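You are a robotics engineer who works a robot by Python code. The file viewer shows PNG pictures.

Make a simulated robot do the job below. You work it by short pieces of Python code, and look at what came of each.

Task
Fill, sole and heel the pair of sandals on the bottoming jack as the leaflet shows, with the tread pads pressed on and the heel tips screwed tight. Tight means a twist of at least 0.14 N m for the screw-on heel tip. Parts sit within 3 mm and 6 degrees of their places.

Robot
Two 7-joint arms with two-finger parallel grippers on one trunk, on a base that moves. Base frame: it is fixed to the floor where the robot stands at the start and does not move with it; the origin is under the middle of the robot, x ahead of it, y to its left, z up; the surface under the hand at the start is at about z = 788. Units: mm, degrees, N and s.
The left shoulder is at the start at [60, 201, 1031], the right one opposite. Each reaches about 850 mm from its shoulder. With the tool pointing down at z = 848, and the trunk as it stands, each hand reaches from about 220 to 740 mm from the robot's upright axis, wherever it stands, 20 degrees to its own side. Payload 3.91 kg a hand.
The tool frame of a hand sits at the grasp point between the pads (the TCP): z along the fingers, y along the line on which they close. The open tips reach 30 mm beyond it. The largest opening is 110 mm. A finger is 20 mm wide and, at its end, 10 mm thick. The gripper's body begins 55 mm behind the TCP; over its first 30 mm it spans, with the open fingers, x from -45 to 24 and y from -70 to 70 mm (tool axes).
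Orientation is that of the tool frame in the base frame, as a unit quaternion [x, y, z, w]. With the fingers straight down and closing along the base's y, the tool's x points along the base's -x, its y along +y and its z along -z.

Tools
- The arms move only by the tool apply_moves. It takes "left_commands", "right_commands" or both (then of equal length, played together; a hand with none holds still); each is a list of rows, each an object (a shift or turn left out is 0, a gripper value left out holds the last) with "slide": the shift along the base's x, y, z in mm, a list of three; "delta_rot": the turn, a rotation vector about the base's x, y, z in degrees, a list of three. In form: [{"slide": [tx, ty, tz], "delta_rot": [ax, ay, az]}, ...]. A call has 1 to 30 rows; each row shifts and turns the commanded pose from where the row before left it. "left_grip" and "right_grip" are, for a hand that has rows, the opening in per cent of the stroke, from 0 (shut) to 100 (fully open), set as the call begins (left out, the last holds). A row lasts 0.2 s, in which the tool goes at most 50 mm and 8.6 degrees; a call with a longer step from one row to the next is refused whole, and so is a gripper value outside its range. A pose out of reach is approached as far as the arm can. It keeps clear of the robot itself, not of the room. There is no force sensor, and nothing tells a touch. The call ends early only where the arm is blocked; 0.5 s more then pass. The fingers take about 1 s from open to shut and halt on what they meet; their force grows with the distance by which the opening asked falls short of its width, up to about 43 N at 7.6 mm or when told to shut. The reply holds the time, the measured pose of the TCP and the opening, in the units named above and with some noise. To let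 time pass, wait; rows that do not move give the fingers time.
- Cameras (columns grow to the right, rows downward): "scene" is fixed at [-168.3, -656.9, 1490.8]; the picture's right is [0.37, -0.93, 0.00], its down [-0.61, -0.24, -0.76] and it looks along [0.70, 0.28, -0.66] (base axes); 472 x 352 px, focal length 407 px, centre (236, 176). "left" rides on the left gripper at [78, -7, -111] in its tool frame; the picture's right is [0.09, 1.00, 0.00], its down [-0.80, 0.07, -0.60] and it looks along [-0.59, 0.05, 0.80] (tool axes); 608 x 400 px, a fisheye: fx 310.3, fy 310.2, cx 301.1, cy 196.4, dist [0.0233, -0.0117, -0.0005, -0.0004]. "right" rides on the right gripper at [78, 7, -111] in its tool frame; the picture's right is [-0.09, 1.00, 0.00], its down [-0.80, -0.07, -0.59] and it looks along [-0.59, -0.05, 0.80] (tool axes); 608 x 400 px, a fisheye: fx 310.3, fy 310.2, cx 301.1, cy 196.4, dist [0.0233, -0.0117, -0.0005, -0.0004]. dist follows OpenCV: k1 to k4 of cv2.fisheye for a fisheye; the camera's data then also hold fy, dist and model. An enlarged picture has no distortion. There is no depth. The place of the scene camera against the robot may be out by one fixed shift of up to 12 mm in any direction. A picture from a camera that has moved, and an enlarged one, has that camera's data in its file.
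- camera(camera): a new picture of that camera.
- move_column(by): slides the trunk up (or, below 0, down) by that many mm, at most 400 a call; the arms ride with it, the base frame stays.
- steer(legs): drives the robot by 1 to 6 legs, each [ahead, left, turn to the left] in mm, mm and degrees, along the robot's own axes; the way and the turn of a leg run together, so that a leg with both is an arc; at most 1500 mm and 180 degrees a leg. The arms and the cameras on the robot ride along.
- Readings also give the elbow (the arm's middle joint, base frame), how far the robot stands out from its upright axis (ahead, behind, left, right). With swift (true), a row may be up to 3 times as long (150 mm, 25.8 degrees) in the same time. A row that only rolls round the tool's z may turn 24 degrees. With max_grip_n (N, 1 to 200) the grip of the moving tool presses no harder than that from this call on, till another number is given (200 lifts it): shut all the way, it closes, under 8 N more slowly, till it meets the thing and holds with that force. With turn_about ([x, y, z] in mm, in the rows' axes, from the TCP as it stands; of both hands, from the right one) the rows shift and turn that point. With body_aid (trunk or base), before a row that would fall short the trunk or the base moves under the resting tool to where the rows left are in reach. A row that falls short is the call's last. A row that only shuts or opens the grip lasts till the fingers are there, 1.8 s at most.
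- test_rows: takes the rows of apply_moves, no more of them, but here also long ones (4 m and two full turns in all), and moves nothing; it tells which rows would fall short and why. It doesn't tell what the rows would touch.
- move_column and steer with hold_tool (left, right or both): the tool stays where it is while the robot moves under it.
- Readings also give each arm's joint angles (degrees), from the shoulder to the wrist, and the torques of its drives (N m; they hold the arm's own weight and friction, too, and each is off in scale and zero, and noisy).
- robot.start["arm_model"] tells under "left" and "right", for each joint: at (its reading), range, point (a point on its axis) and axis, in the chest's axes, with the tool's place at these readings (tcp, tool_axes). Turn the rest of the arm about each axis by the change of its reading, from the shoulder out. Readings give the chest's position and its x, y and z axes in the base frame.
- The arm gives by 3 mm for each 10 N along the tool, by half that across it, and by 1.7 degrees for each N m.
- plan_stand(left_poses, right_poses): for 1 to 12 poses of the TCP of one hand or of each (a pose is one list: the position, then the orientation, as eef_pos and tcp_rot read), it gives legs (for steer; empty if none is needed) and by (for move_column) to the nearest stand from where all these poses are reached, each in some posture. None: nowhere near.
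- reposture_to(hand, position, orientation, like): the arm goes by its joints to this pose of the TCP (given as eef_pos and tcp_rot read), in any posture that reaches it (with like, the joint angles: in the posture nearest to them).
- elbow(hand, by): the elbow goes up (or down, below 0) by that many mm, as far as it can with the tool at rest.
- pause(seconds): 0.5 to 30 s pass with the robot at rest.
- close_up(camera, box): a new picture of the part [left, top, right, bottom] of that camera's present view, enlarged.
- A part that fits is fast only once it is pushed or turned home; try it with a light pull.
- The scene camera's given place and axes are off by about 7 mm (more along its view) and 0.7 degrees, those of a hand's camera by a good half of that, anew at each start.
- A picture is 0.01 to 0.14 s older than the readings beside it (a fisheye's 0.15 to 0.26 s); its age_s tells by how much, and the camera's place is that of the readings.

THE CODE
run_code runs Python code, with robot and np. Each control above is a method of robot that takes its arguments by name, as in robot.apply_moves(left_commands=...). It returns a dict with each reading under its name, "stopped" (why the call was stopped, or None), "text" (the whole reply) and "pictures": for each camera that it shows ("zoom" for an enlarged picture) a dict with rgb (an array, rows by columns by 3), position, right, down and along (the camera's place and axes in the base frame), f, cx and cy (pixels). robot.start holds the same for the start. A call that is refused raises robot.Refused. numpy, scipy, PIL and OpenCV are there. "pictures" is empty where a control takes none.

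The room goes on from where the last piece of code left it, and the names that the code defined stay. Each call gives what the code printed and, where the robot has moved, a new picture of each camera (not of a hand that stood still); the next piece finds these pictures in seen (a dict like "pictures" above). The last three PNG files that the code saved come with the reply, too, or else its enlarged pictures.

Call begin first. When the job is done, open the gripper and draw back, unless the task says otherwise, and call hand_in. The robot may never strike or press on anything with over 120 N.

Request:
begin()

```text
The code runs in /workdir/runs/start0.
clock: 0.0
left_eef_pos: [376.3, 24.8, 1142.4]
left_tcp_rot: [0.0, 1.0, 0.0, -0.001]
left_gripper_width: 109.8
left_joint angles: [-38.6, 20.1, 3.2, 84.7, -15.9, 88.9, 44.1]
left_joint torques: [-3.26, -8.32, 1.44, -5.88, 0.02, -0.08, 0.15]
left_elbow: [150.8, 241.7, 1352.7]
right_eef_pos: [374.4, -327.5, 1182.1]
right_tcp_rot: [0.0, 1.0, 0.001, 0.0]
right_gripper_width: 110.2
right_joint angles: [19.5, 0.6, 20.6, 81.9, -20.4, 97.4, -1.5]
right_joint torques: [-1.85, -6.6, 2.07, -5.67, -0.06, 0.06, 0.0]
right_elbow: [59.7, -319.2, 1346.9]
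trunk travel left (down, up): [-475.0, 115.0]
robot x, y, heading: [-2.6, -0.3, 0.1]
stands out: [429.0, 287.0, 315.0, 397.0]
chest position: [1.4, 0.2, 1030.6]
chest axes: [[1.0, 0.0, -0.0013], [0.0, 1.0, 0.0006], [0.0013, -0.0006, 1.0]]
at 0 s; pictures: scene, right, left
```

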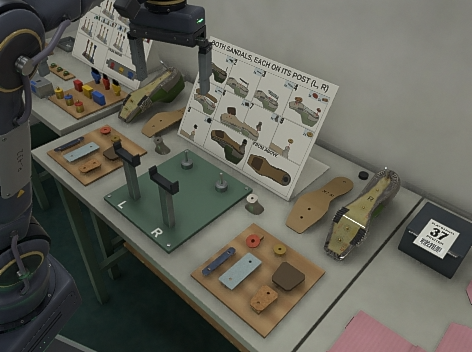

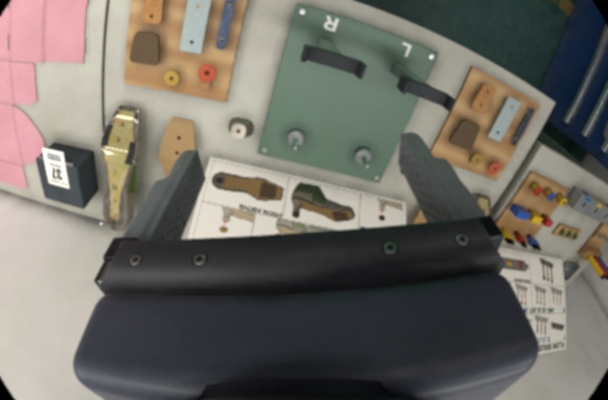

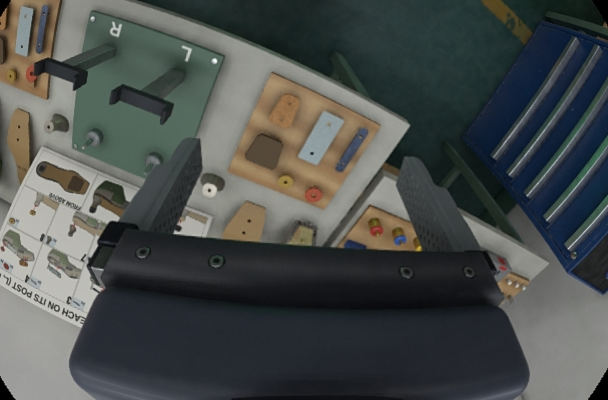

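```python
r=robot.close_up(camera="scene", box=[170,30,350,210])
print(r['text'])
print(robot.start.keys())
print(robot.start['arm_model'])
for k,v in robot.start['pictures'].items():
    print(k,{a:b for a,b in v.items() if a!='rgb'})
```

```text
1.96 times; it has an f, cx and cy of its own
dict_keys(['stopped', 'text', 'clock', 'left_eef_pos', 'left_tcp_rot', 'left_gripper_width', 'left_joint angles', 'left_joint torques', 'left_elbow', 'right_eef_pos', 'right_tcp_rot', 'right_gripper_width', 'right_joint angles', 'right_joint torques', 'right_elbow', 'trunk travel left (down, up)', 'robot x, y, heading', 'stands out', 'chest position', 'chest axes', 'pictures', 'arm_model'])
{'left': {'at': [-38.65, 20.12, 3.24, 84.74, -15.94, 88.92, 44.06], 'range': [[-129.0, 129.0], [-84.0, 118.0], [-147.0, 147.0], [2.0, 152.0], [-164.0, 164.0], [-115.0, 115.0], [-172.0, 172.0]], 'point': [[58.9, 146.8, -151.0], [58.7, 202.1, 0.2], [85.8, 214.3, 97.1], [149.1, 242.9, 323.3], [220.8, 173.5, 321.6], [373.3, 26.0, 317.9], [373.4, 25.9, 247.9]], 'axis': [[-0.0012, 0.3435, 0.9392], [0.6249, 0.7335, -0.2675], [-0.2674, -0.1208, -0.956], [0.6654, 0.6945, -0.2739], [-0.7186, 0.6952, 0.0173], [0.6954, 0.7187, 0.0007], [-0.0016, 0.0006, 1.0]], 'slides': [False, False, False, False, False, False, False], 'tcp': [373.6, 25.9, 112.9], 'tool_axes': [[-1.0, 0.0, -0.0016], [0.0, 1.0, -0.0006], [0.0016, -0.0006, -1.0]]}, 'right': {'at': [19.49, 0.59, 20.64, 81.95, -20.39, 97.4, -1.45], 'range': [[-129.0, 129.0], [-84.0, 118.0], [-147.0, 147.0], [2.0, 152.0], [-164.0, 164.0], [-115.0, 115.0], [-172.0, 172.0]], 'point': [[58.9, -145.7, -150.8], [58.7, -200.8, 0.4], [59.6, -235.8, 95.6], [61.6, -317.5, 317.6], [160.5, -320.2, 330.6], [370.8, -325.8, 358.3], [370.9, -325.8, 288.3]], 'axis': [[0.0012,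 0.3423, -0.9396], [0.3332, 0.8857, 0.3231], [0.0086, -0.3455, 0.9384], [-0.0206, 0.9381, 0.3456], [0.9911, -0.0264, 0.1305], [0.0266, 0.9996, 0.0003], [0.0017, 0.0003, -1.0]], 'slides': [False, False, False, False, False, False, False], 'tcp': [371.2, -325.7, 153.3], 'tool_axes': [[-1.0, 0.0012, -0.0017], [0.0012, 1.0, 0.0003], [0.0017, 0.0003, -1.0]]}}
scene {'position': array([-168.3, -656.9, 1490.8]), 'right': array([ 0.3666, -0.9304,  0.    ]), 'down': array([-0.6098, -0.2403, -0.7552]), 'along': array([ 0.7026,  0.2769, -0.6555]), 'f': 407.0, 'cx': 236.0, 'cy': 176.0, 'age_s': 0.088}
right {'position': array([ 296. , -319.3, 1295.2]), 'right': array([0.0885, 0.9961, 0.0024]), 'down': array([ 0.801 , -0.0726,  0.5942]), 'along': array([ 0.5921, -0.0506, -0.8043]), 'f': 310.3, 'cx': 301.1, 'cy': 196.4, 'fy': 310.2, 'dist': array([ 0.0233, -0.0117, -0.0005, -0.0004]), 'model': 'fisheye', 'age_s': 0.263}
left {'position': array([ 298.6,   17.9, 1255.6]), 'right': array([-0.0867,  0.9962,  0.001 ]), 'down': array([0.8017, 0.0692, 0.5937]), 'along': array([ 0.5915,  0.0523, -0.8047]), 'f': 310.3, 'cx': 301.1, 'cy': 196.4, 'fy': 310.2, 'dist': array([ 0.0233, -0.0117, -0.0005, -0.0004]), 'model': 'fisheye', 'age_s': 0.189}
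at 0 s; pictures: 002_zoom.png
```

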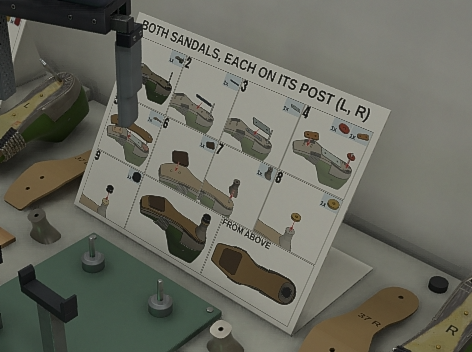

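```python
from PIL import Image
import cv2
def save(img,name): Image.fromarray(img).save(name)
def zoom(cam,box,name=None,scale=1):
    r=robot.close_up(camera=cam, box=[int(b) for b in box])
    p=r['pictures']['zoom']
    if name:
        im=p['rgb']
        if scale!=1: im=cv2.resize(im,None,fx=scale,fy=scale,interpolation=cv2.INTER_CUBIC)
        save(im,name)
    return p
zoom('scene',[195,45,275,105],'a.png',2)
zoom('scene',[255,65,335,125],'b.png',2)
zoom('scene',[180,85,260,145],'c.png',2)
```

```text
at 0 s; pictures: a.png, b.png, c.png
```

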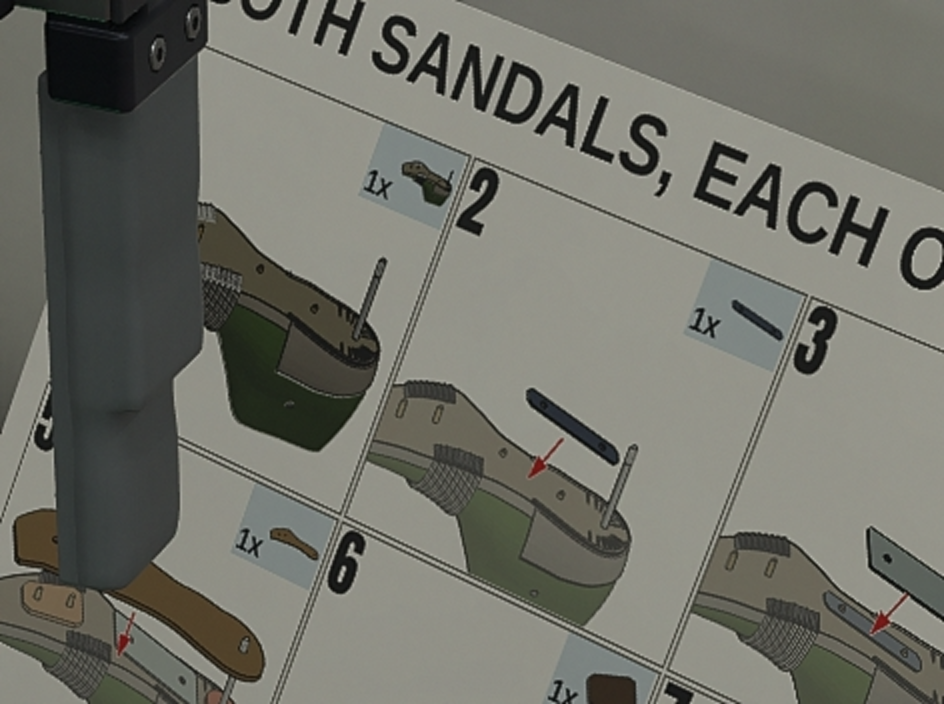

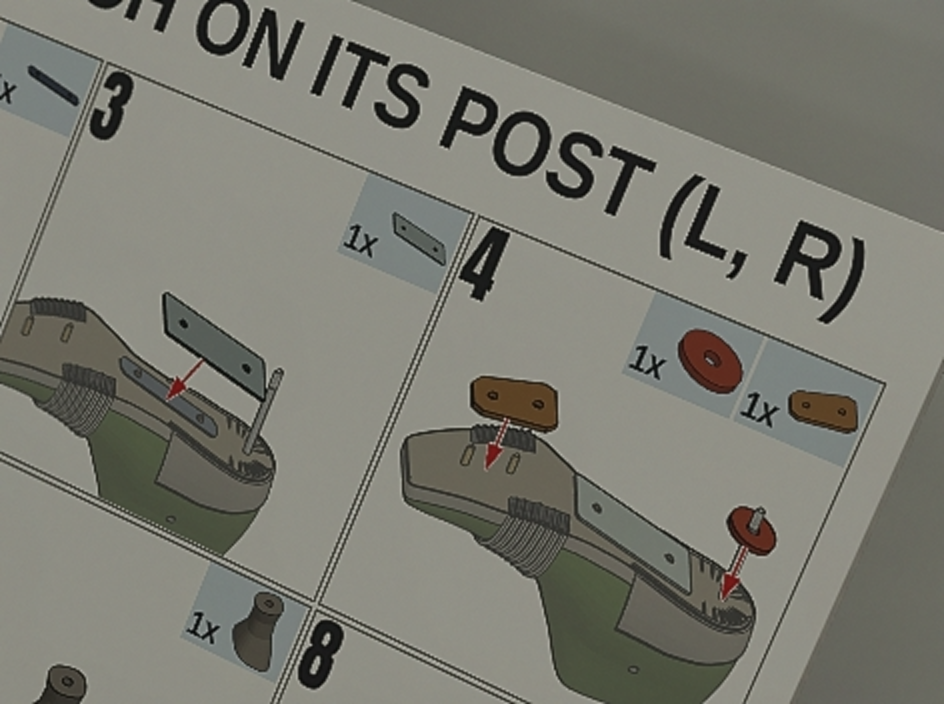

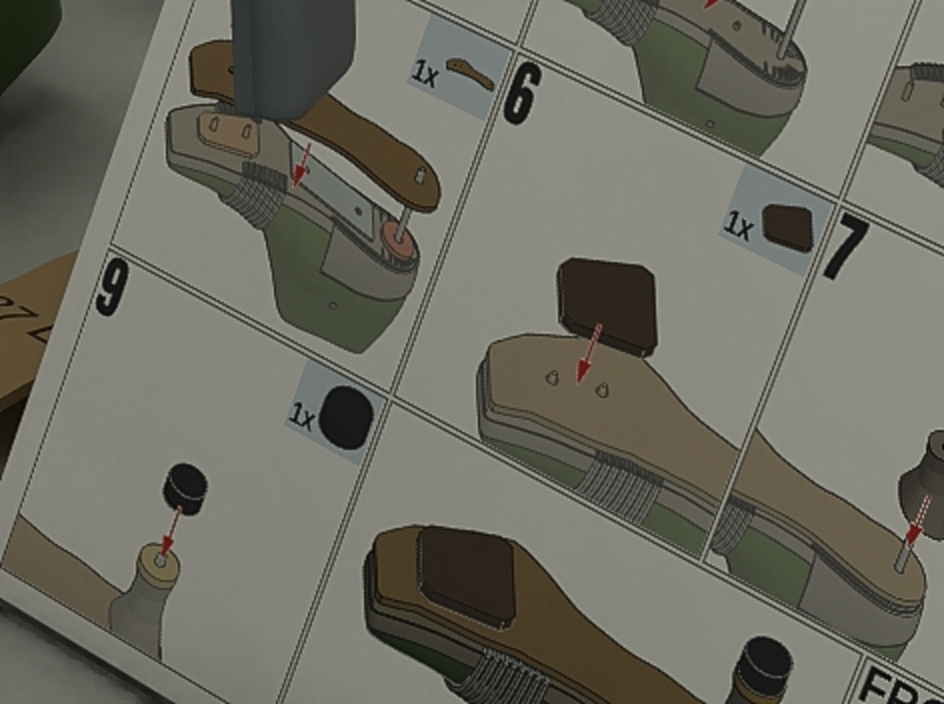

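```python
zoom('scene',[235,105,325,195],'a.png',2)
zoom('scene',[280,155,410,270],'b.png',2)
zoom('scene',[190,215,330,335],'c.png',2)
```

```text
at 0 s; pictures: a.png, b.png, c.png
```

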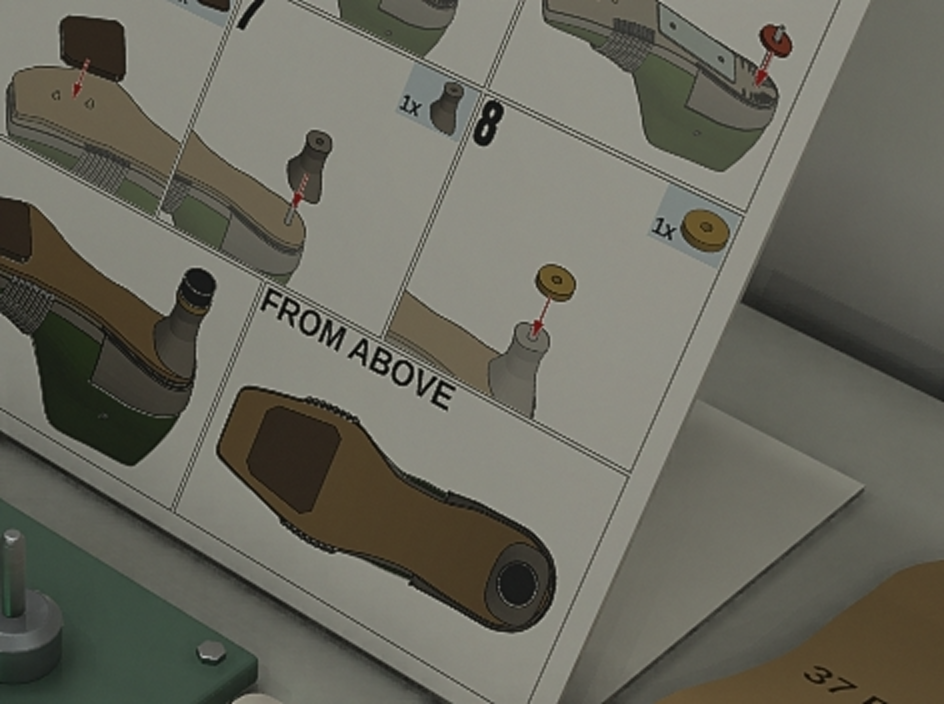

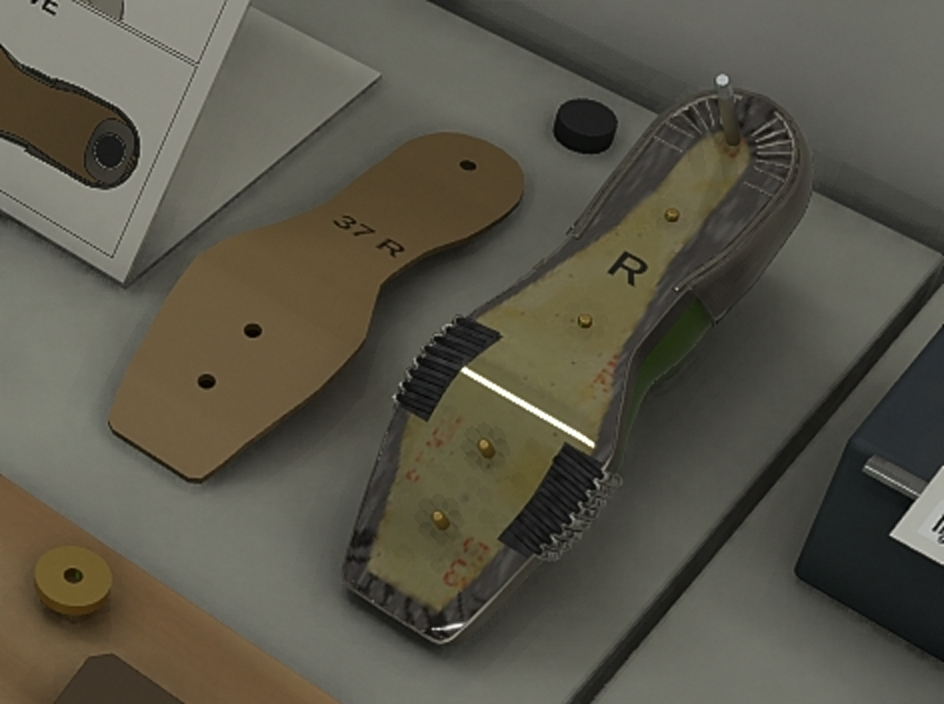

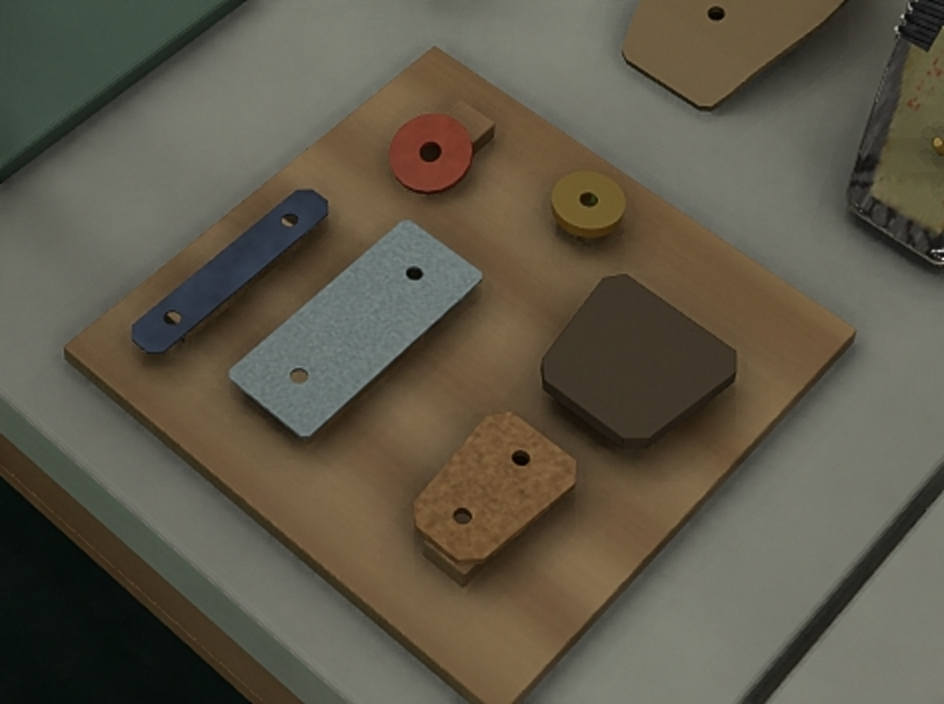

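```python
zoom('scene',[100,135,260,255],'a.png',2)
zoom('scene',[110,60,210,160],'b.png',2)
zoom('scene',[40,115,150,195],'c.png',2)
```

```text
at 0 s; pictures: a.png, b.png, c.png
```

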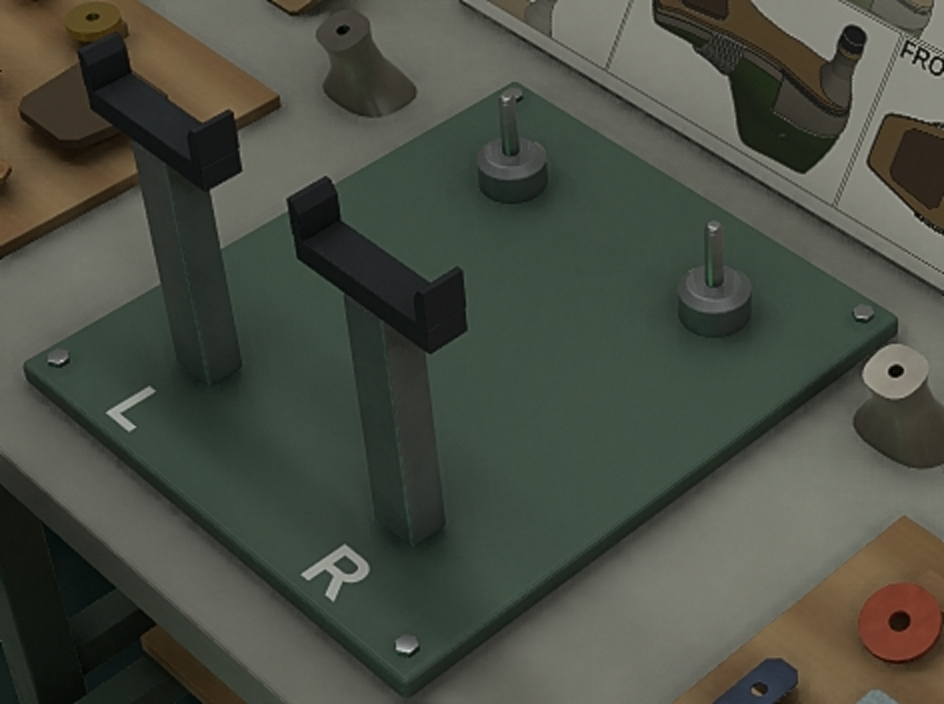

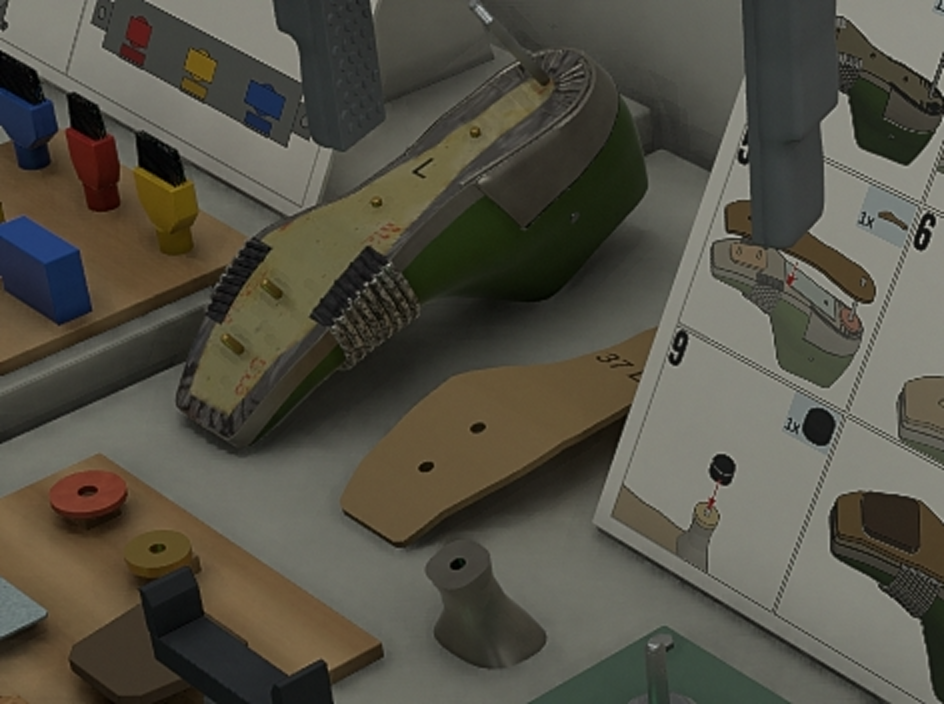

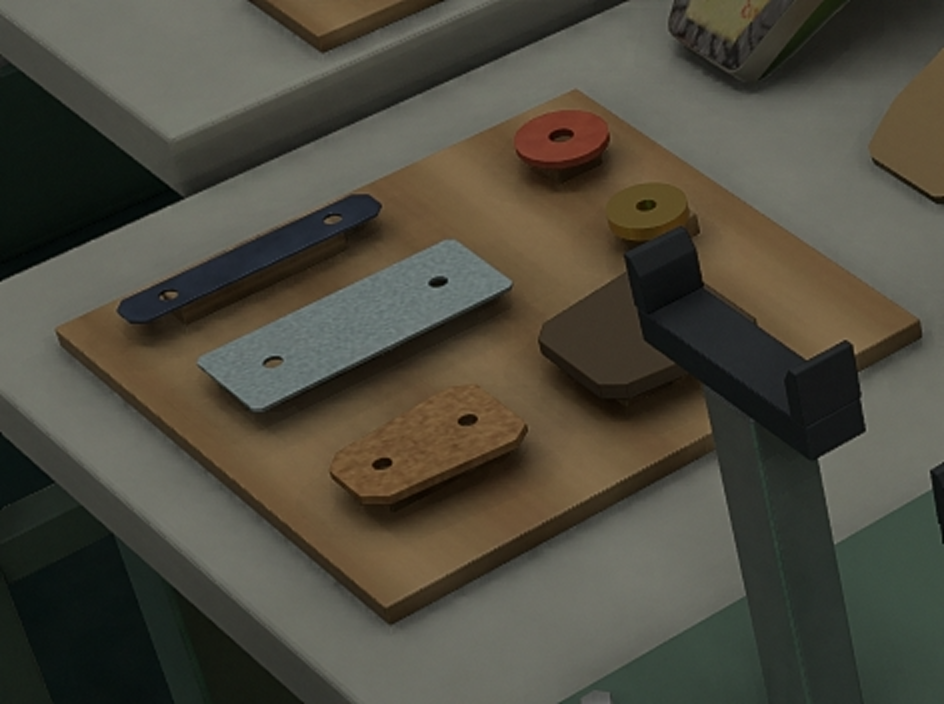

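```python
import time
from scipy.spatial.transform import Rotation as Rot
from scipy.optimize import least_squares
np.set_printoptions(precision=2,suppress=True,linewidth=150)
def ray(p,u,v):
    if p.get('model')=='fisheye':
        K=np.array([[p['f'],0,p['cx']],[0,p['fy'],p['cy']],[0,0,1.]])
        xd=(u-p['cx'])/p['f']; yd=(v-p['cy'])/p['fy']
        td=np.hypot(xd,yd); t=td; k=p['dist']
        for i in range(20):
            t=td/(1+k[0]*t**2+k[1]*t**4+k[2]*t**6+k[3]*t**8)
        s=np.sin(t)/max(td,1e-12)
        d=np.array([xd*s,yd*s,np.cos(t)])
    else:
        d=np.array([(u-p['cx'])/p['f'],(v-p['cy'])/p.get('fy',p['f']),1.])
    w=d[0]*np.array(p['right'])+d[1]*np.array(p['down'])+d[2]*np.array(p['along'])
    return np.array(p['position'],float),w/np.linalg.norm(w)
def onz(p,u,v,z):
    o,d=ray(p,u,v); return o+d*(z-o[2])/d[2]
def proj(p,X):
    X=np.asarray(X,float); q=X-np.array(p['position'])
    x=q@np.array(p['right']);y=q@np.array(p['down']);z=q@np.array(p['along'])
    if p.get('model')=='fisheye':
        r=np.hypot(x,y); t=np.arctan2(r,z); k=p['dist']
        td=t*(1+k[0]*t**2+k[1]*t**4+k[2]*t**6+k[3]*t**8)
        s=td/np.maximum(r,1e-12)
        return np.stack([p['cx']+p['f']*x*s,p['cy']+p['fy']*y*s],-1)
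    return np.stack([p['cx']+p['f']*x/z,p['cy']+p.get('fy',p['f'])*y/z],-1)
def tri(rays):
    A=np.zeros((3,3));b=np.zeros(3)
    for o,d in rays:
        M=np.eye(3)-np.outer(d,d);A+=M;b+=M@o
    X=np.linalg.solve(A,b)
    return X,[float(np.linalg.norm(np.cross(X-o,d))) for o,d in rays]
S=robot.start['pictures']['scene']
for n,(u,v,z) in dict(postL=(186,164,800),postR=(221,186,800),cradLbase=(135,200,796),cradRbase=(169,224,796),jack1=(104,199,796),jack2=(169,251,796),jack3=(253,188,796),jack4=(187,149,796),
   heelR=(255,209,788),heelL=(162,151,788),tipR=(363,176,795),toeR=(335,258,788),heelRlast=(385,175,860),trayR=(258,278,795),trayL=(95,152,795),toeL=(132,122,788),leafL=(178,134,788),leafR=(285,202,788),soleRtoe=(296,229,788),soleRheel=(343,182,788)).items():
    print(n,onz(S,u,v,z))
p=robot.camera(camera='left')
print(p['text'])
print({a:b for a,b in p['pictures']['left'].items() if a!='rgb'})
z=zoom('left',[200,60,400,220],'a.png')
print({a:b for a,b in z.items() if a!='rgb'},z['rgb'].shape)
z=zoom('right',[100,0,300,130],'b.png')
```

```text
postL [ 568.66 -222.41  800.  ]
postR [ 522.55 -344.03  800.  ]
cradLbase [ 403.06 -166.97  796.  ]
cradRbase [ 363.91 -282.03  796.  ]
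jack1 [378.29 -94.56 796.  ]
jack2 [ 294.99 -319.6   796.  ]
jack3 [ 549.22 -420.14  796.  ]
jack4 [ 633.83 -192.26  796.  ]
heelR [ 488.94 -447.08  788.  ]
heelL [ 608.68 -125.2   788.  ]
tipR [ 698.92 -671.15  795.  ]
toeR [ 413.77 -655.01  788.  ]
heelRlast [ 640.71 -717.82  860.  ]
trayR [ 300.85 -519.85  795.  ]
trayL [528.17  41.67 795.  ]
toeL [704.76  34.79 788.  ]
leafL [ 699.64 -128.45  788.  ]
leafR [ 538.53 -507.57  788.  ]
soleRtoe [ 463.08 -555.79  788.  ]
soleRheel [ 664.55 -626.58  788.  ]
taken
{'position': array([ 298.6,   17.9, 1255.6]), 'right': array([-0.09,  1.  ,  0.  ]), 'down': array([0.8 , 0.07, 0.59]), 'along': array([ 0.59,  0.05, -0.8 ]), 'f': 310.3, 'cx': 301.1, 'cy': 196.4, 'fy': 310.2, 'dist': array([ 0.02, -0.01, -0.  , -0.  ]), 'model': 'fisheye', 'age_s': 0.189}
{'position': array([ 298.6,   17.9, 1255.6]), 'right': array([-0.09,  1.  ,  0.  ]), 'down': array([0.8 , 0.07, 0.59]), 'along': array([ 0.59,  0.05, -0.8 ]), 'f': 854.3, 'cx': 307.4, 'cy': 477.9, 'age_s': 0.189} (608, 608, 3)
at 0 s; pictures: a.png, b.png
```

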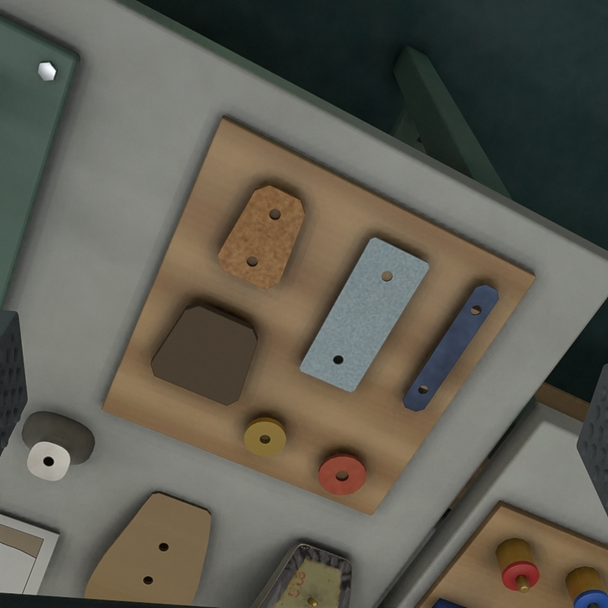

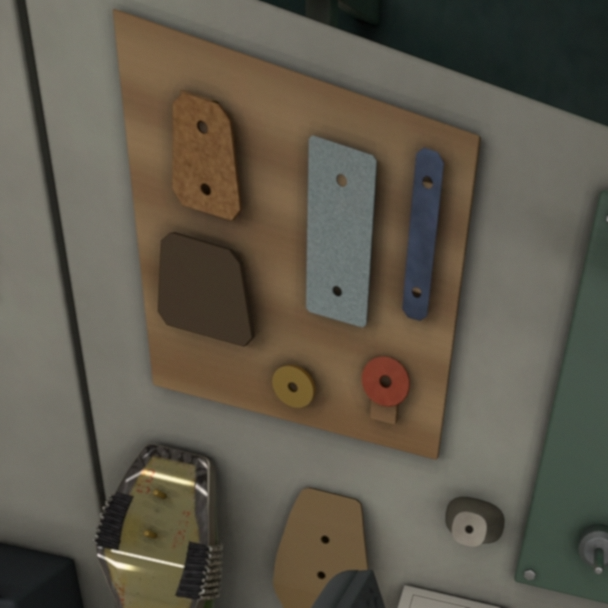

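```python
zoom('scene',[0,140,280,352],'a.png',2)
zoom('scene',[0,0,240,180],'b.png',2)
for n,(u,v,z) in dict(c1=(32,151,788),c2=(250,352,788),back1=(410,203,788),back2=(320,152,788)).items():
    print(n,onz(S,u,v,z))
qd=[0,1,0,0]
print(robot.plan_stand(right_poses=[[699,-671,810]+qd])['text'])
print(robot.plan_stand(right_poses=[[560,-690,860]+qd,[522,-344,950]+qd,[300,-520,810]+qd])['text'])
```

```text
c1 [473.57 217.69 788.  ]
c2 [ 154.82 -556.01  788.  ]
back1 [ 647.33 -793.16  788.  ]
back2 [ 768.3  -542.97  788.  ]
legs: [[150.0, -225.0, 0.0]]
by: 100.0
legs: [[150.0, -150.0, 0.0]]
by: 100.0
at 0 s; pictures: scene, a.png, b.png
```

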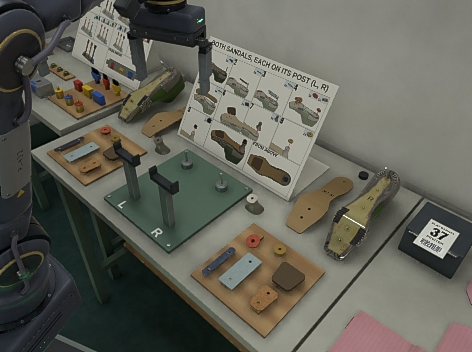

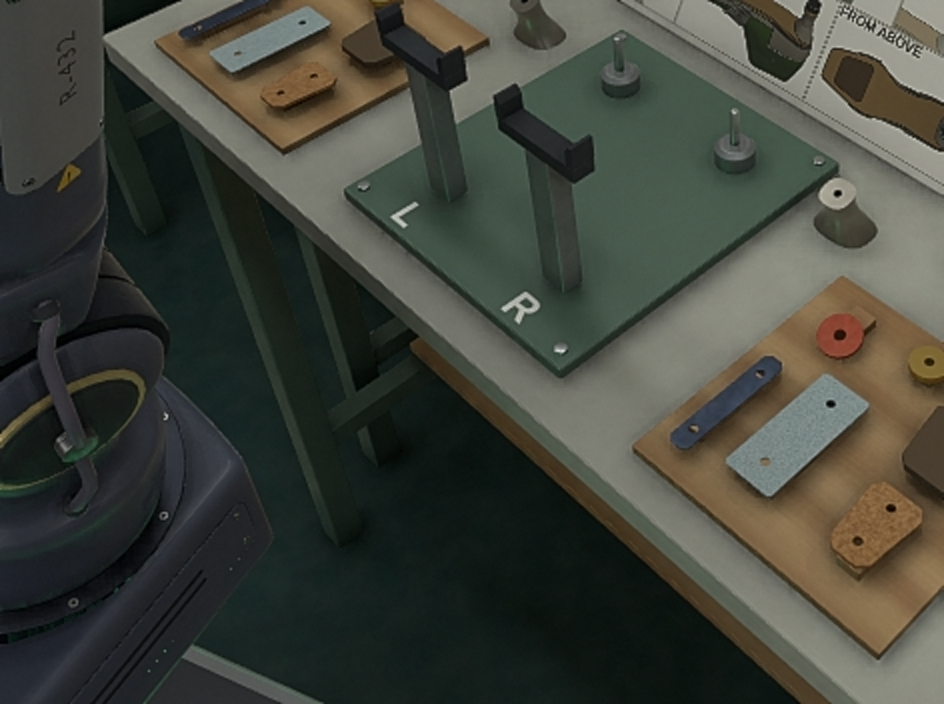

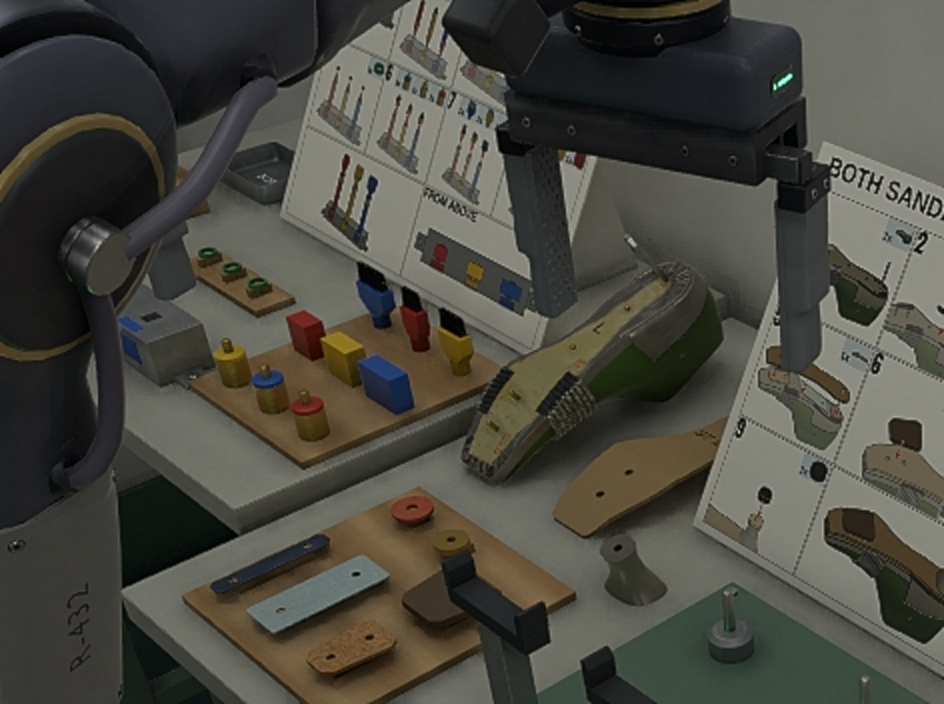

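```python
rs=[robot.pause(seconds=0.5) for i in range(12)]
print(rs[0]['text'])
for k in ['left_eef_pos','left_tcp_rot','right_eef_pos','right_tcp_rot','left_gripper_width','left_joint angles','left_joint torques','right_joint torques','robot x, y, heading','chest position']:
    a=np.array([r[k] for r in rs],float)
    print(k,np.round(a.mean(0),4).tolist(),np.round(a.std(0),4).tolist())
print(rs[0]['left_tcp_rot'],rs[0]['left_eef_pos'],rs[0]['left_joint angles'])
for i in range(4):
    p=robot.camera(camera='left'); q=p['pictures']['left']; print(list(p.keys()),q['position'].tolist(),q['along'].tolist(),q['right'].tolist())
```

```text
clock: 0.5
left_eef_pos: [376.1, 24.6, 1142.9]
left_tcp_rot: [0.0, 1.0, 0.001, -0.001]
left_gripper_width: 109.8
left_joint angles: [-38.7, 20.2, 3.3, 84.6, -15.9, 89.1, 44.1]
left_joint torques: [-3.24, -8.13, 1.42, -5.93, 0.03, -0.08, 0.15]
left_elbow: [150.8, 241.7, 1352.7]
right_eef_pos: [374.2, -327.7, 1182.4]
right_tcp_rot: [0.0, 1.0, 0.001, -0.001]
right_gripper_width: 110.2
right_joint angles: [19.5, 0.6, 20.6, 81.9, -20.4, 97.5, -1.5]
right_joint torques: [-1.86, -6.32, 2.08, -5.79, -0.08, 0.06, -0.01]
right_elbow: [59.7, -319.2, 1346.9]
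trunk travel left (down, up): [-475.0, 115.0]
robot x, y, heading: [-2.6, -0.3, 0.1]
stands out: [430.0, 287.0, 315.0, 398.0]
chest position: [1.4, 0.2, 1030.6]
chest axes: [[1.0, 0.0, -0.0013], [0.0, 1.0, 0.0006], [0.0013, -0.0006, 1.0]]
left_eef_pos [376.1917, 24.6, 1142.8917] [0.0276, 0.0, 0.0276]
left_tcp_rot [0.0, 1.0, 0.001, -0.001] [0.0, 0.0, 0.0, 0.0]
right_eef_pos [374.2917, -327.7, 1182.3083] [0.0276, 0.0, 0.0276]
right_tcp_rot [0.0, 1.0, 0.001, -0.001] [0.0, 0.0, 0.0, 0.0]
left_gripper_width 109.8 0.0
left_joint angles [-38.7, 20.2, 3.3, 84.6, -15.9, 89.1, 44.1] [0.0, 0.0, 0.0, 0.0, 0.0, 0.0, 0.0]
left_joint torques [-3.2258, -8.2983, 1.4642, -5.87, 0.0183, -0.0717, 0.155] [0.015, 0.0682, 0.0298, 0.0408, 0.0055, 0.0069, 0.0076]
right_joint torques [-1.895, -6.585, 2.0525, -5.7125, -0.0658, 0.0592, 0.005] [0.0247, 0.0915, 0.0123, 0.0359, 0.0086, 0.0028, 0.0087]
robot x, y, heading [-2.6, -0.3, 0.1] [0.0, 0.0, 0.0]
chest position [1.4, 0.2, 1030.6] [0.0, 0.0, 0.0]
[0.0, 1.0, 0.001, -0.001] [376.1, 24.6, 1142.9] [-38.7, 20.2, 3.3, 84.6, -15.9, 89.1, 44.1]
['stopped', 'text', 'taken', 'pictures'] [298.5, 17.7, 1256.1] [0.5907, 0.0528, -0.8052] [-0.0867, 0.9962, 0.0017]
['stopped', 'text', 'taken', 'pictures'] [298.5, 17.7, 1256.1] [0.5907, 0.0528, -0.8052] [-0.0867, 0.9962, 0.0017]
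['stopped', 'text', 'taken', 'pictures'] [298.5, 17.7, 1256.1] [0.5907, 0.0528, -0.8052] [-0.0867, 0.9962, 0.0017]
['stopped', 'text', 'taken', 'pictures'] [298.5, 17.7, 1256.1] [0.5907, 0.0528, -0.8052] [-0.0867, 0.9962, 0.0017]
at 6 s; pictures: scene
```

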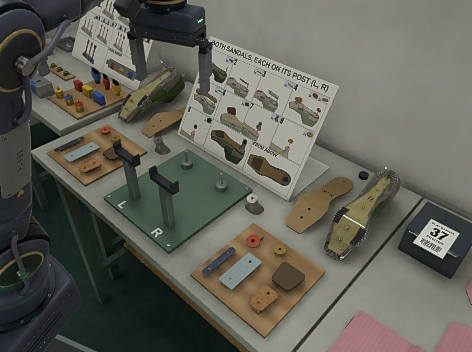

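```python
R0=Rot.from_quat([0,1,0,0])
def Rz(a): return Rot.from_euler('z',a,degrees=True)
def Ry(a): return Rot.from_euler('y',a,degrees=True)
def Rx(a): return Rot.from_euler('x',a,degrees=True)
def ori(yaw=0,tilt=0,roll=0):
    # tilt>0: fingers point forward (away, along yaw direction)
    return Rz(yaw)*Ry(-tilt)*Rx(roll)*R0
last=rs[-1]
def upd(r):
    global last
    if 'left_eef_pos' in r: last=r
    return r
def pose(h): return np.array(last[h+'_eef_pos'],float),Rot.from_quat(last[h+'_tcp_rot'])
cmd={h:pose(h) for h in ('left','right')}
def resync(h=None):
    for k in ([h] if h else ('left','right')): cmd[k]=pose(k)
def mkrows(p0,Ra,p1,Rb,step=30,rstep=6,n=None):
    dp=np.asarray(p1,float)-p0; rv=(Rb*Ra.inv()).as_rotvec(degrees=True)
    if n is None: n=max(1,int(np.ceil(max(np.linalg.norm(dp)/step,np.linalg.norm(rv)/rstep))))
    return [{'slide':(dp/n).tolist(),'delta_rot':(rv/n).tolist()} for i in range(n)]
def err(h):
    p,R=pose(h); return p-cmd[h][0],(R*cmd[h][1].inv()).as_rotvec(degrees=True)
def move(h,p=None,R=None,grip=None,step=30,rstep=6,force=None,test=True,quiet=False,hold=0):
    p0,Ra=cmd[h]
    p=p0 if p is None else np.asarray(p,float); R=Ra if R is None else R
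    rows=mkrows(p0,Ra,p,R,step,rstep)+[{'slide':[0,0,0]}]*hold
    for i in range(0,len(rows),30):
        kw={h+'_commands':rows[i:i+30]}
        if grip is not None: kw[h+'_grip']=grip
        if force is not None: kw['max_grip_n']=force
        r=upd(robot.apply_moves(**kw))
        if r['stopped']:
            print('STOPPED',r['stopped']); print(r['text'][:600]); resync(h); raise RuntimeError('stopped')
    cmd[h]=(p,R)
    e=err(h)
    if not quiet: print(h,'at',pose(h)[0],'err',e[0],e[1],'w',last[h+'_gripper_width'])
    return r
def test(h,p,R):
    rows=mkrows(*cmd[h],p,R,100,25)
    r=robot.test_rows(**{h+'_commands':rows}); print(r['text']); return r
test('left',[330,25,1100],ori(0,-35))
r=move('left',[330,25,1100],ori(0,-35))
print(r['text'], r['pictures'].keys())
```

```text
every row is in reach
left at [ 328.9   25.2 1100.1] err [-1.1  0.2  0.1] [-0.11  0.02  0.03] w 109.8
clock: 8.3
left_eef_pos: [328.9, 25.2, 1100.1]
left_tcp_rot: [0.0, 0.954, -0.001, -0.301]
left_gripper_width: 109.8
left_joint angles: [-30.2, 30.7, 3.6, 83.6, 3.4, 105.1, 40.0]
left_joint torques: [-4.23, -11.09, 1.81, -5.03, 0.43, 0.39, 0.2]
left_elbow: [209.8, 219.7, 1334.2]
right_eef_pos: [374.2, -327.7, 1182.4]
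right_tcp_rot: [0.0, 1.0, 0.001, -0.001]
right_gripper_width: 110.2
right_joint angles: [19.5, 0.6, 20.6, 81.9, -20.3, 97.5, -1.5]
right_joint torques: [-1.95, -6.37, 2.04, -5.76, -0.08, 0.06, 0.01]
right_elbow: [59.7, -319.2, 1346.9]
left joints allow a turn about the tool's z of: [250.0, -160.0]
trunk travel left (down, up): [-475.0, 115.0]
robot x, y, heading: [-2.6, -0.3, 0.1]
stands out: [511.0, 287.0, 296.0, 398.0]
chest position: [1.5, 0.2, 1030.6]
chest axes: [[1.0, 0.0, -0.0014], [0.0, 1.0, 0.0006], [0.0014, -0.0006, 1.0]] dict_keys([])
at 8 s; pictures: scene, left
```

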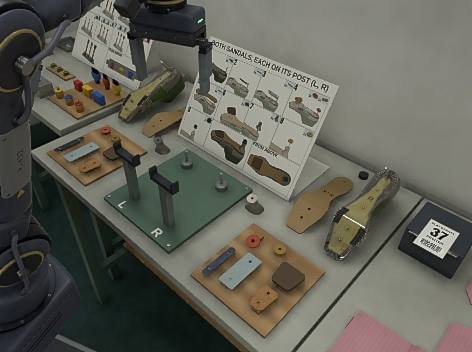

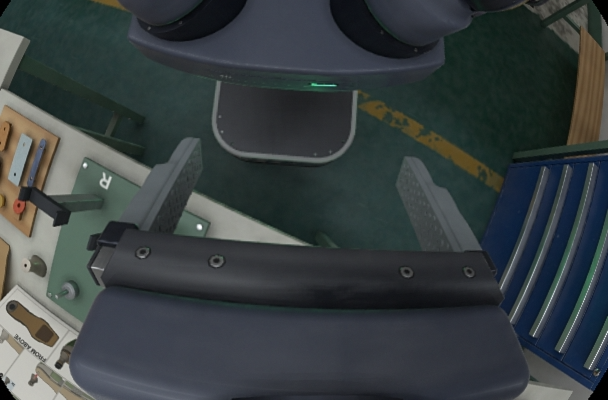

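```python
L=seen['left']
za=zoom('left',[0,0,300,200],'a.png',1.5)
zb=zoom('left',[280,0,608,220],'b.png',1.5)
for z in (100,200,300):
    print(z,onz(L,285,165,z),onz(L,213,125,z),onz(L,357,125,z))
print(tri([ray(L,130,42),ray(S,81,297)]),tri([ray(L,130,42),ray(S,72,274)]))
print('chest',onz(L,300,90,750),onz(L,300,90,850))
print('legR',onz(L,143,150,0),onz(L,143,118,0),'legL',onz(S,101,303,0),onz(S,113,279,0),onz(S,46,210,0))
print('blue',onz(L,503,190,0),onz(L,470,290,0),onz(L,510,165,0))
print('edge',onz(L,0,90,788),onz(L,310,245,788),onz(L,28,40,788))
```

```text
100 [244.17   7.17 100.  ] [ 110.98 -274.61  100.  ] [ 70.8  265.69 100.  ]
200 [251.71   8.06 200.  ] [ 130.24 -248.9   200.  ] [ 93.6  243.81 200.  ]
300 [259.24   8.95 300.  ] [ 149.51 -223.18  300.  ] [116.41 221.93 300.  ]
(array([ 120.37, -237.93,  829.76]), [2.4796228617927296, 2.4796228617927927]) (array([ 138.5 , -215.11,  865.59]), [2.713501699519497, 2.713501699519445])
chest [169.47  27.58 750.  ] [202.5   25.46 850.  ]
legR [ 207.63 -605.26    0.  ] [  68.66 -623.21    0.  ] legL [485.33 197.15   0.  ] [602.06 218.73   0.  ] [828.6  777.01   0.  ]
blue [ 258.12 1042.85    0.  ] [743.06 910.22   0.  ] [ 132.9  1082.71    0.  ]
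edge [ 161.93 -604.9   788.  ] [409.57  57.83 788.  ] [  58.18 -544.18  788.  ]
at 8 s; pictures: a.png, b.png
```

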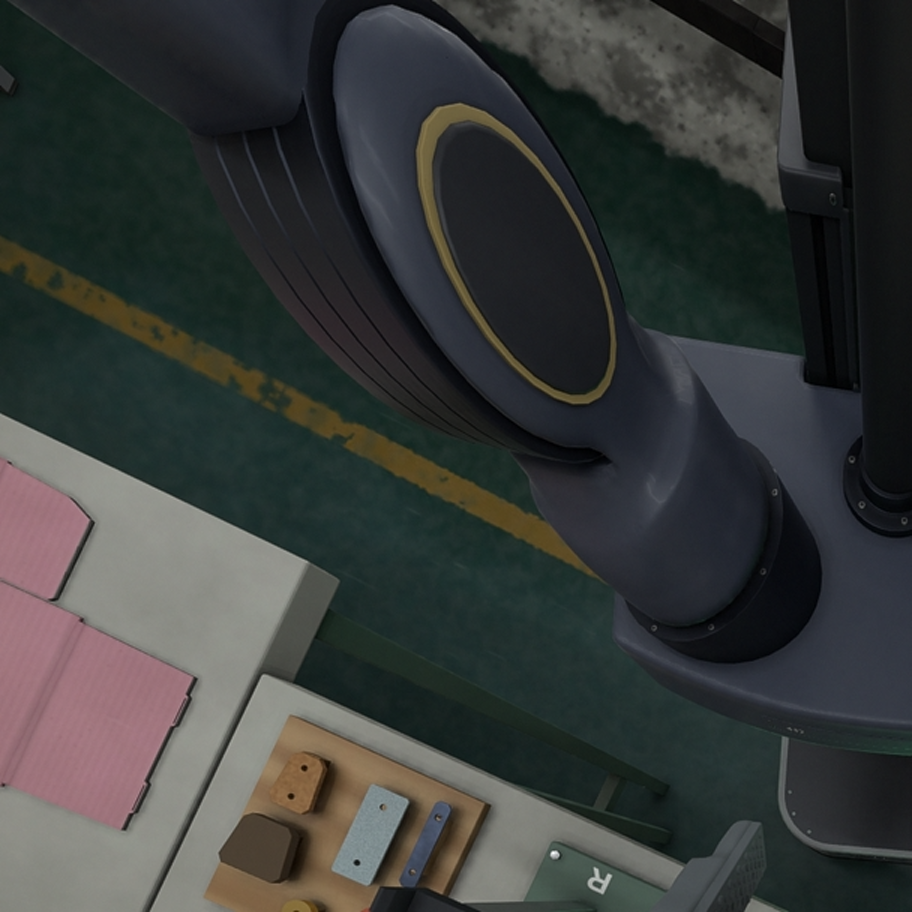

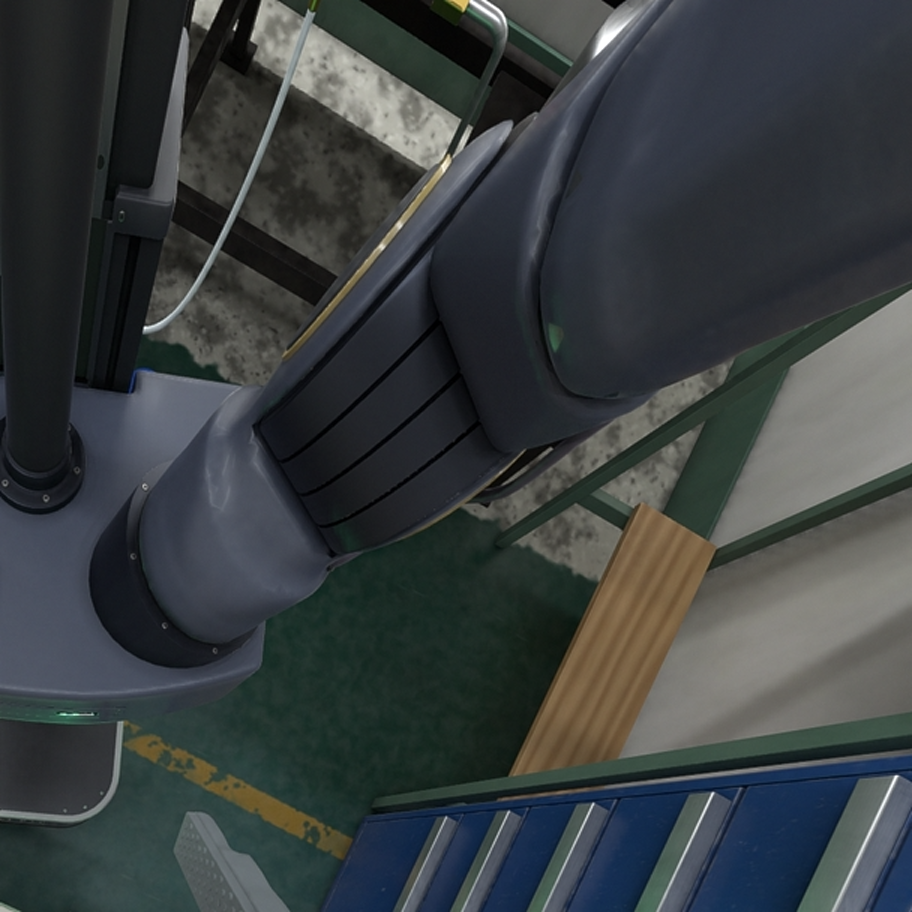

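```python
move('left',[350,230,1180],ori(0,0))
move('right',[350,-260,1180],ori(0,0))
r=upd(robot.steer(legs=[[0,0,-22.4],[0,-76,0],[100,0,0]]))
print(r['text']); resync()
```

```text
left at [ 350.8  227.9 1180.4] err [ 0.8 -2.1  0.4] [ 0.   -0.11  0.  ] w 109.8
right at [ 347.6 -258.2 1179.4] err [-2.4  1.8 -0.6] [0.11 0.11 0.  ] w 110.2
clock: 16.2
left_eef_pos: [474.1, -30.2, 1180.0]
left_tcp_rot: [0.193, 0.981, -0.001, 0.0]
left_gripper_width: 109.8
left_joint angles: [-20.9, -1.2, -2.5, 90.3, -19.2, 96.9, 17.1]
left_joint torques: [-2.28, -4.42, 1.87, -5.61, -0.02, -0.09, 0.16]
left_elbow: [235.2, 167.2, 1348.0]
right_eef_pos: [288.8, -478.4, 1180.9]
right_tcp_rot: [0.192, 0.981, 0.0, 0.0]
right_gripper_width: 110.2
right_joint angles: [13.9, -3.3, 25.7, 90.2, -18.3, 96.5, 10.2]
right_joint torques: [-1.56, -5.51, 1.81, -5.65, -0.04, 0.03, -0.02]
right_elbow: [-17.1, -415.4, 1349.2]
trunk travel left (down, up): [-475.0, 115.0]
robot x, y, heading: [64.0, -107.6, -22.3]
stands out: [397.0, 287.0, 391.0, 379.0]
chest position: [64.4, -108.3, 1031.4]
chest axes: [[0.926, -0.3775, -0.0009], [0.3775, 0.926, 0.0], [0.0008, -0.0004, 1.0]]
at 16 s; pictures: scene, right, left
```

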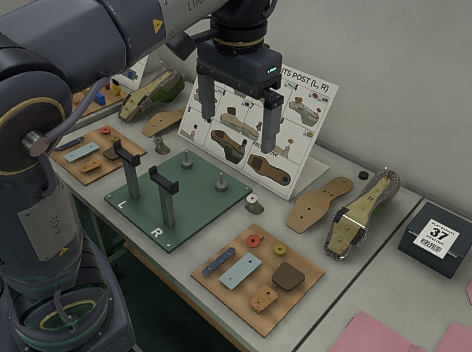

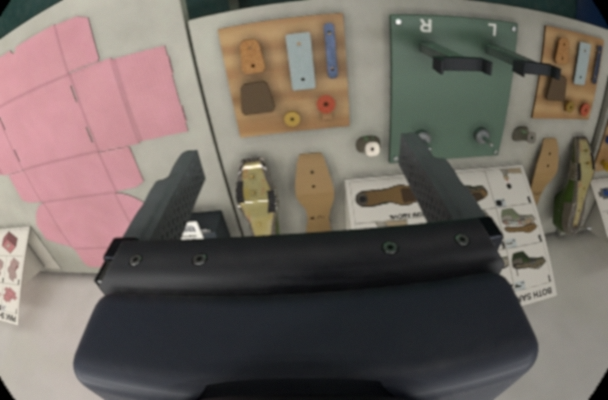

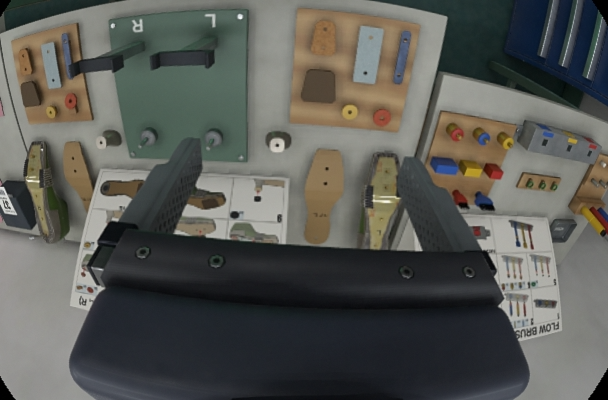

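```python
TB=Rz(22.4); BT=TB.inv()   # base->bench
def pose(h): return TB.apply(np.array(last[h+'_eef_pos'],float)),TB*Rot.from_quat(last[h+'_tcp_rot'])
def mkrows(p0,Ra,p1,Rb,step=30,rstep=6,n=None):
    dp=BT.apply(np.asarray(p1,float)-p0); rv=BT.apply((Rb*Ra.inv()).as_rotvec(degrees=True))
    if n is None: n=max(1,int(np.ceil(max(np.linalg.norm(dp)/step,np.linalg.norm(rv)/rstep))))
    return [{'slide':(dp/n).tolist(),'delta_rot':(rv/n).tolist()} for i in range(n)]
resync()
def toT(p,cam):
    q=dict(p)
    for k in ('position','right','down','along'): q[k]=TB.apply(np.array(p[k],float))
    q['cam']=cam
    return q
def snap(cam): return toT(robot.camera(camera=cam)['pictures'][cam],cam)
def zoom(cam,box,name=None,scale=1):
    r=robot.close_up(camera=cam, box=[float(b) for b in box])
    p=toT(r['pictures']['zoom'],cam)
    if name:
        im=p['rgb']
        if scale!=1: im=cv2.resize(im,None,fx=scale,fy=scale,interpolation=cv2.INTER_CUBIC)
        save(im,name)
    return p
print(pose('left')[0],pose('right')[0])
p0=np.array([450,140,1120.])
move('left',p0,ori(0,0))
for d in [(1,0,0),(2,0,0),(3,0,0),(2,0,0),(1,0,0),(0,0,0),(0,1,0),(0,2,0),(0,3,0),(0,2,0),(0,1,0),(0,0,0),(0,0,-1),(0,0,-2),(0,0,-3),(0,0,-2),(0,0,-1),(0,0,0)]:
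    move('left',p0+d,quiet=True); a=pose('left')[0]-p0
    upd(robot.pause(seconds=1.0)); print(d,a,pose('left')[0]-p0,last['clock'])
```

```text
[ 449.84  152.74 1180.  ] [ 449.31 -332.25 1180.9 ]
left at [ 451.98  142.81 1120.7 ] err [1.98 2.81 0.7 ] [ 0.02 -0.11  0.25] w 109.8
(1, 0, 0) [2.49 1.83 2.  ] [2.55 1.96 2.  ] 18.5
(2, 0, 0) [2.14 1.9  1.3 ] [2.1 2.  1.3] 20.1
(3, 0, 0) [4.13 0.24 1.7 ] [4.13 0.24 1.7 ] 21.6
(2, 0, 0) [3.81 0.21 2.1 ] [3.72 0.18 2.2 ] 23.0
(1, 0, 0) [1.69 0.64 0.3 ] [1.63 0.51 0.4 ] 24.7
(0, 0, 0) [ 1.08 -1.02 -0.1 ] [ 1.11 -1.11 -0.2 ] 26.1
(0, 1, 0) [ 0.96  1.09 -0.1 ] [ 0.96  1.09 -0.1 ] 27.6
(0, 2, 0) [1.17 2.15 0.4 ] [1.34 2.01 0.3 ] 29.3
(0, 3, 0) [1.34 2.01 0.3 ] [1.34 2.01 0.3 ] 30.5
(0, 2, 0) [1.34 2.01 0.3 ] [1.34 2.01 0.3 ] 31.8
(0, 1, 0) [1.11 1.26 1.  ] [1.11 1.26 1.  ] 33.2
(0, 0, 0) [1.11 1.26 1.  ] [1.11 1.26 1.  ] 34.5
(0, 0, -1) [1.34 0.17 1.7 ] [1.47 0.11 1.8 ] 36.1
(0, 0, -2) [ 0.54  0.81 -1.2 ] [ 0.63  0.85 -1.2 ] 37.6
(0, 0, -3) [ 0.43  0.01 -2.7 ] [ 0.53  0.05 -2.6 ] 39.1
(0, 0, -2) [ 0.37 -0.88 -2.9 ] [ 0.41 -0.97 -3.  ] 40.8
(0, 0, -1) [-0.   -1.03 -2.5 ] [-0.13 -0.98 -2.4 ] 42.2
(0, 0, 0) [-0.52  0.48 -0.2 ] [-0.89  0.33  0.3 ] 43.9
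at 44 s; pictures: scene, left
```

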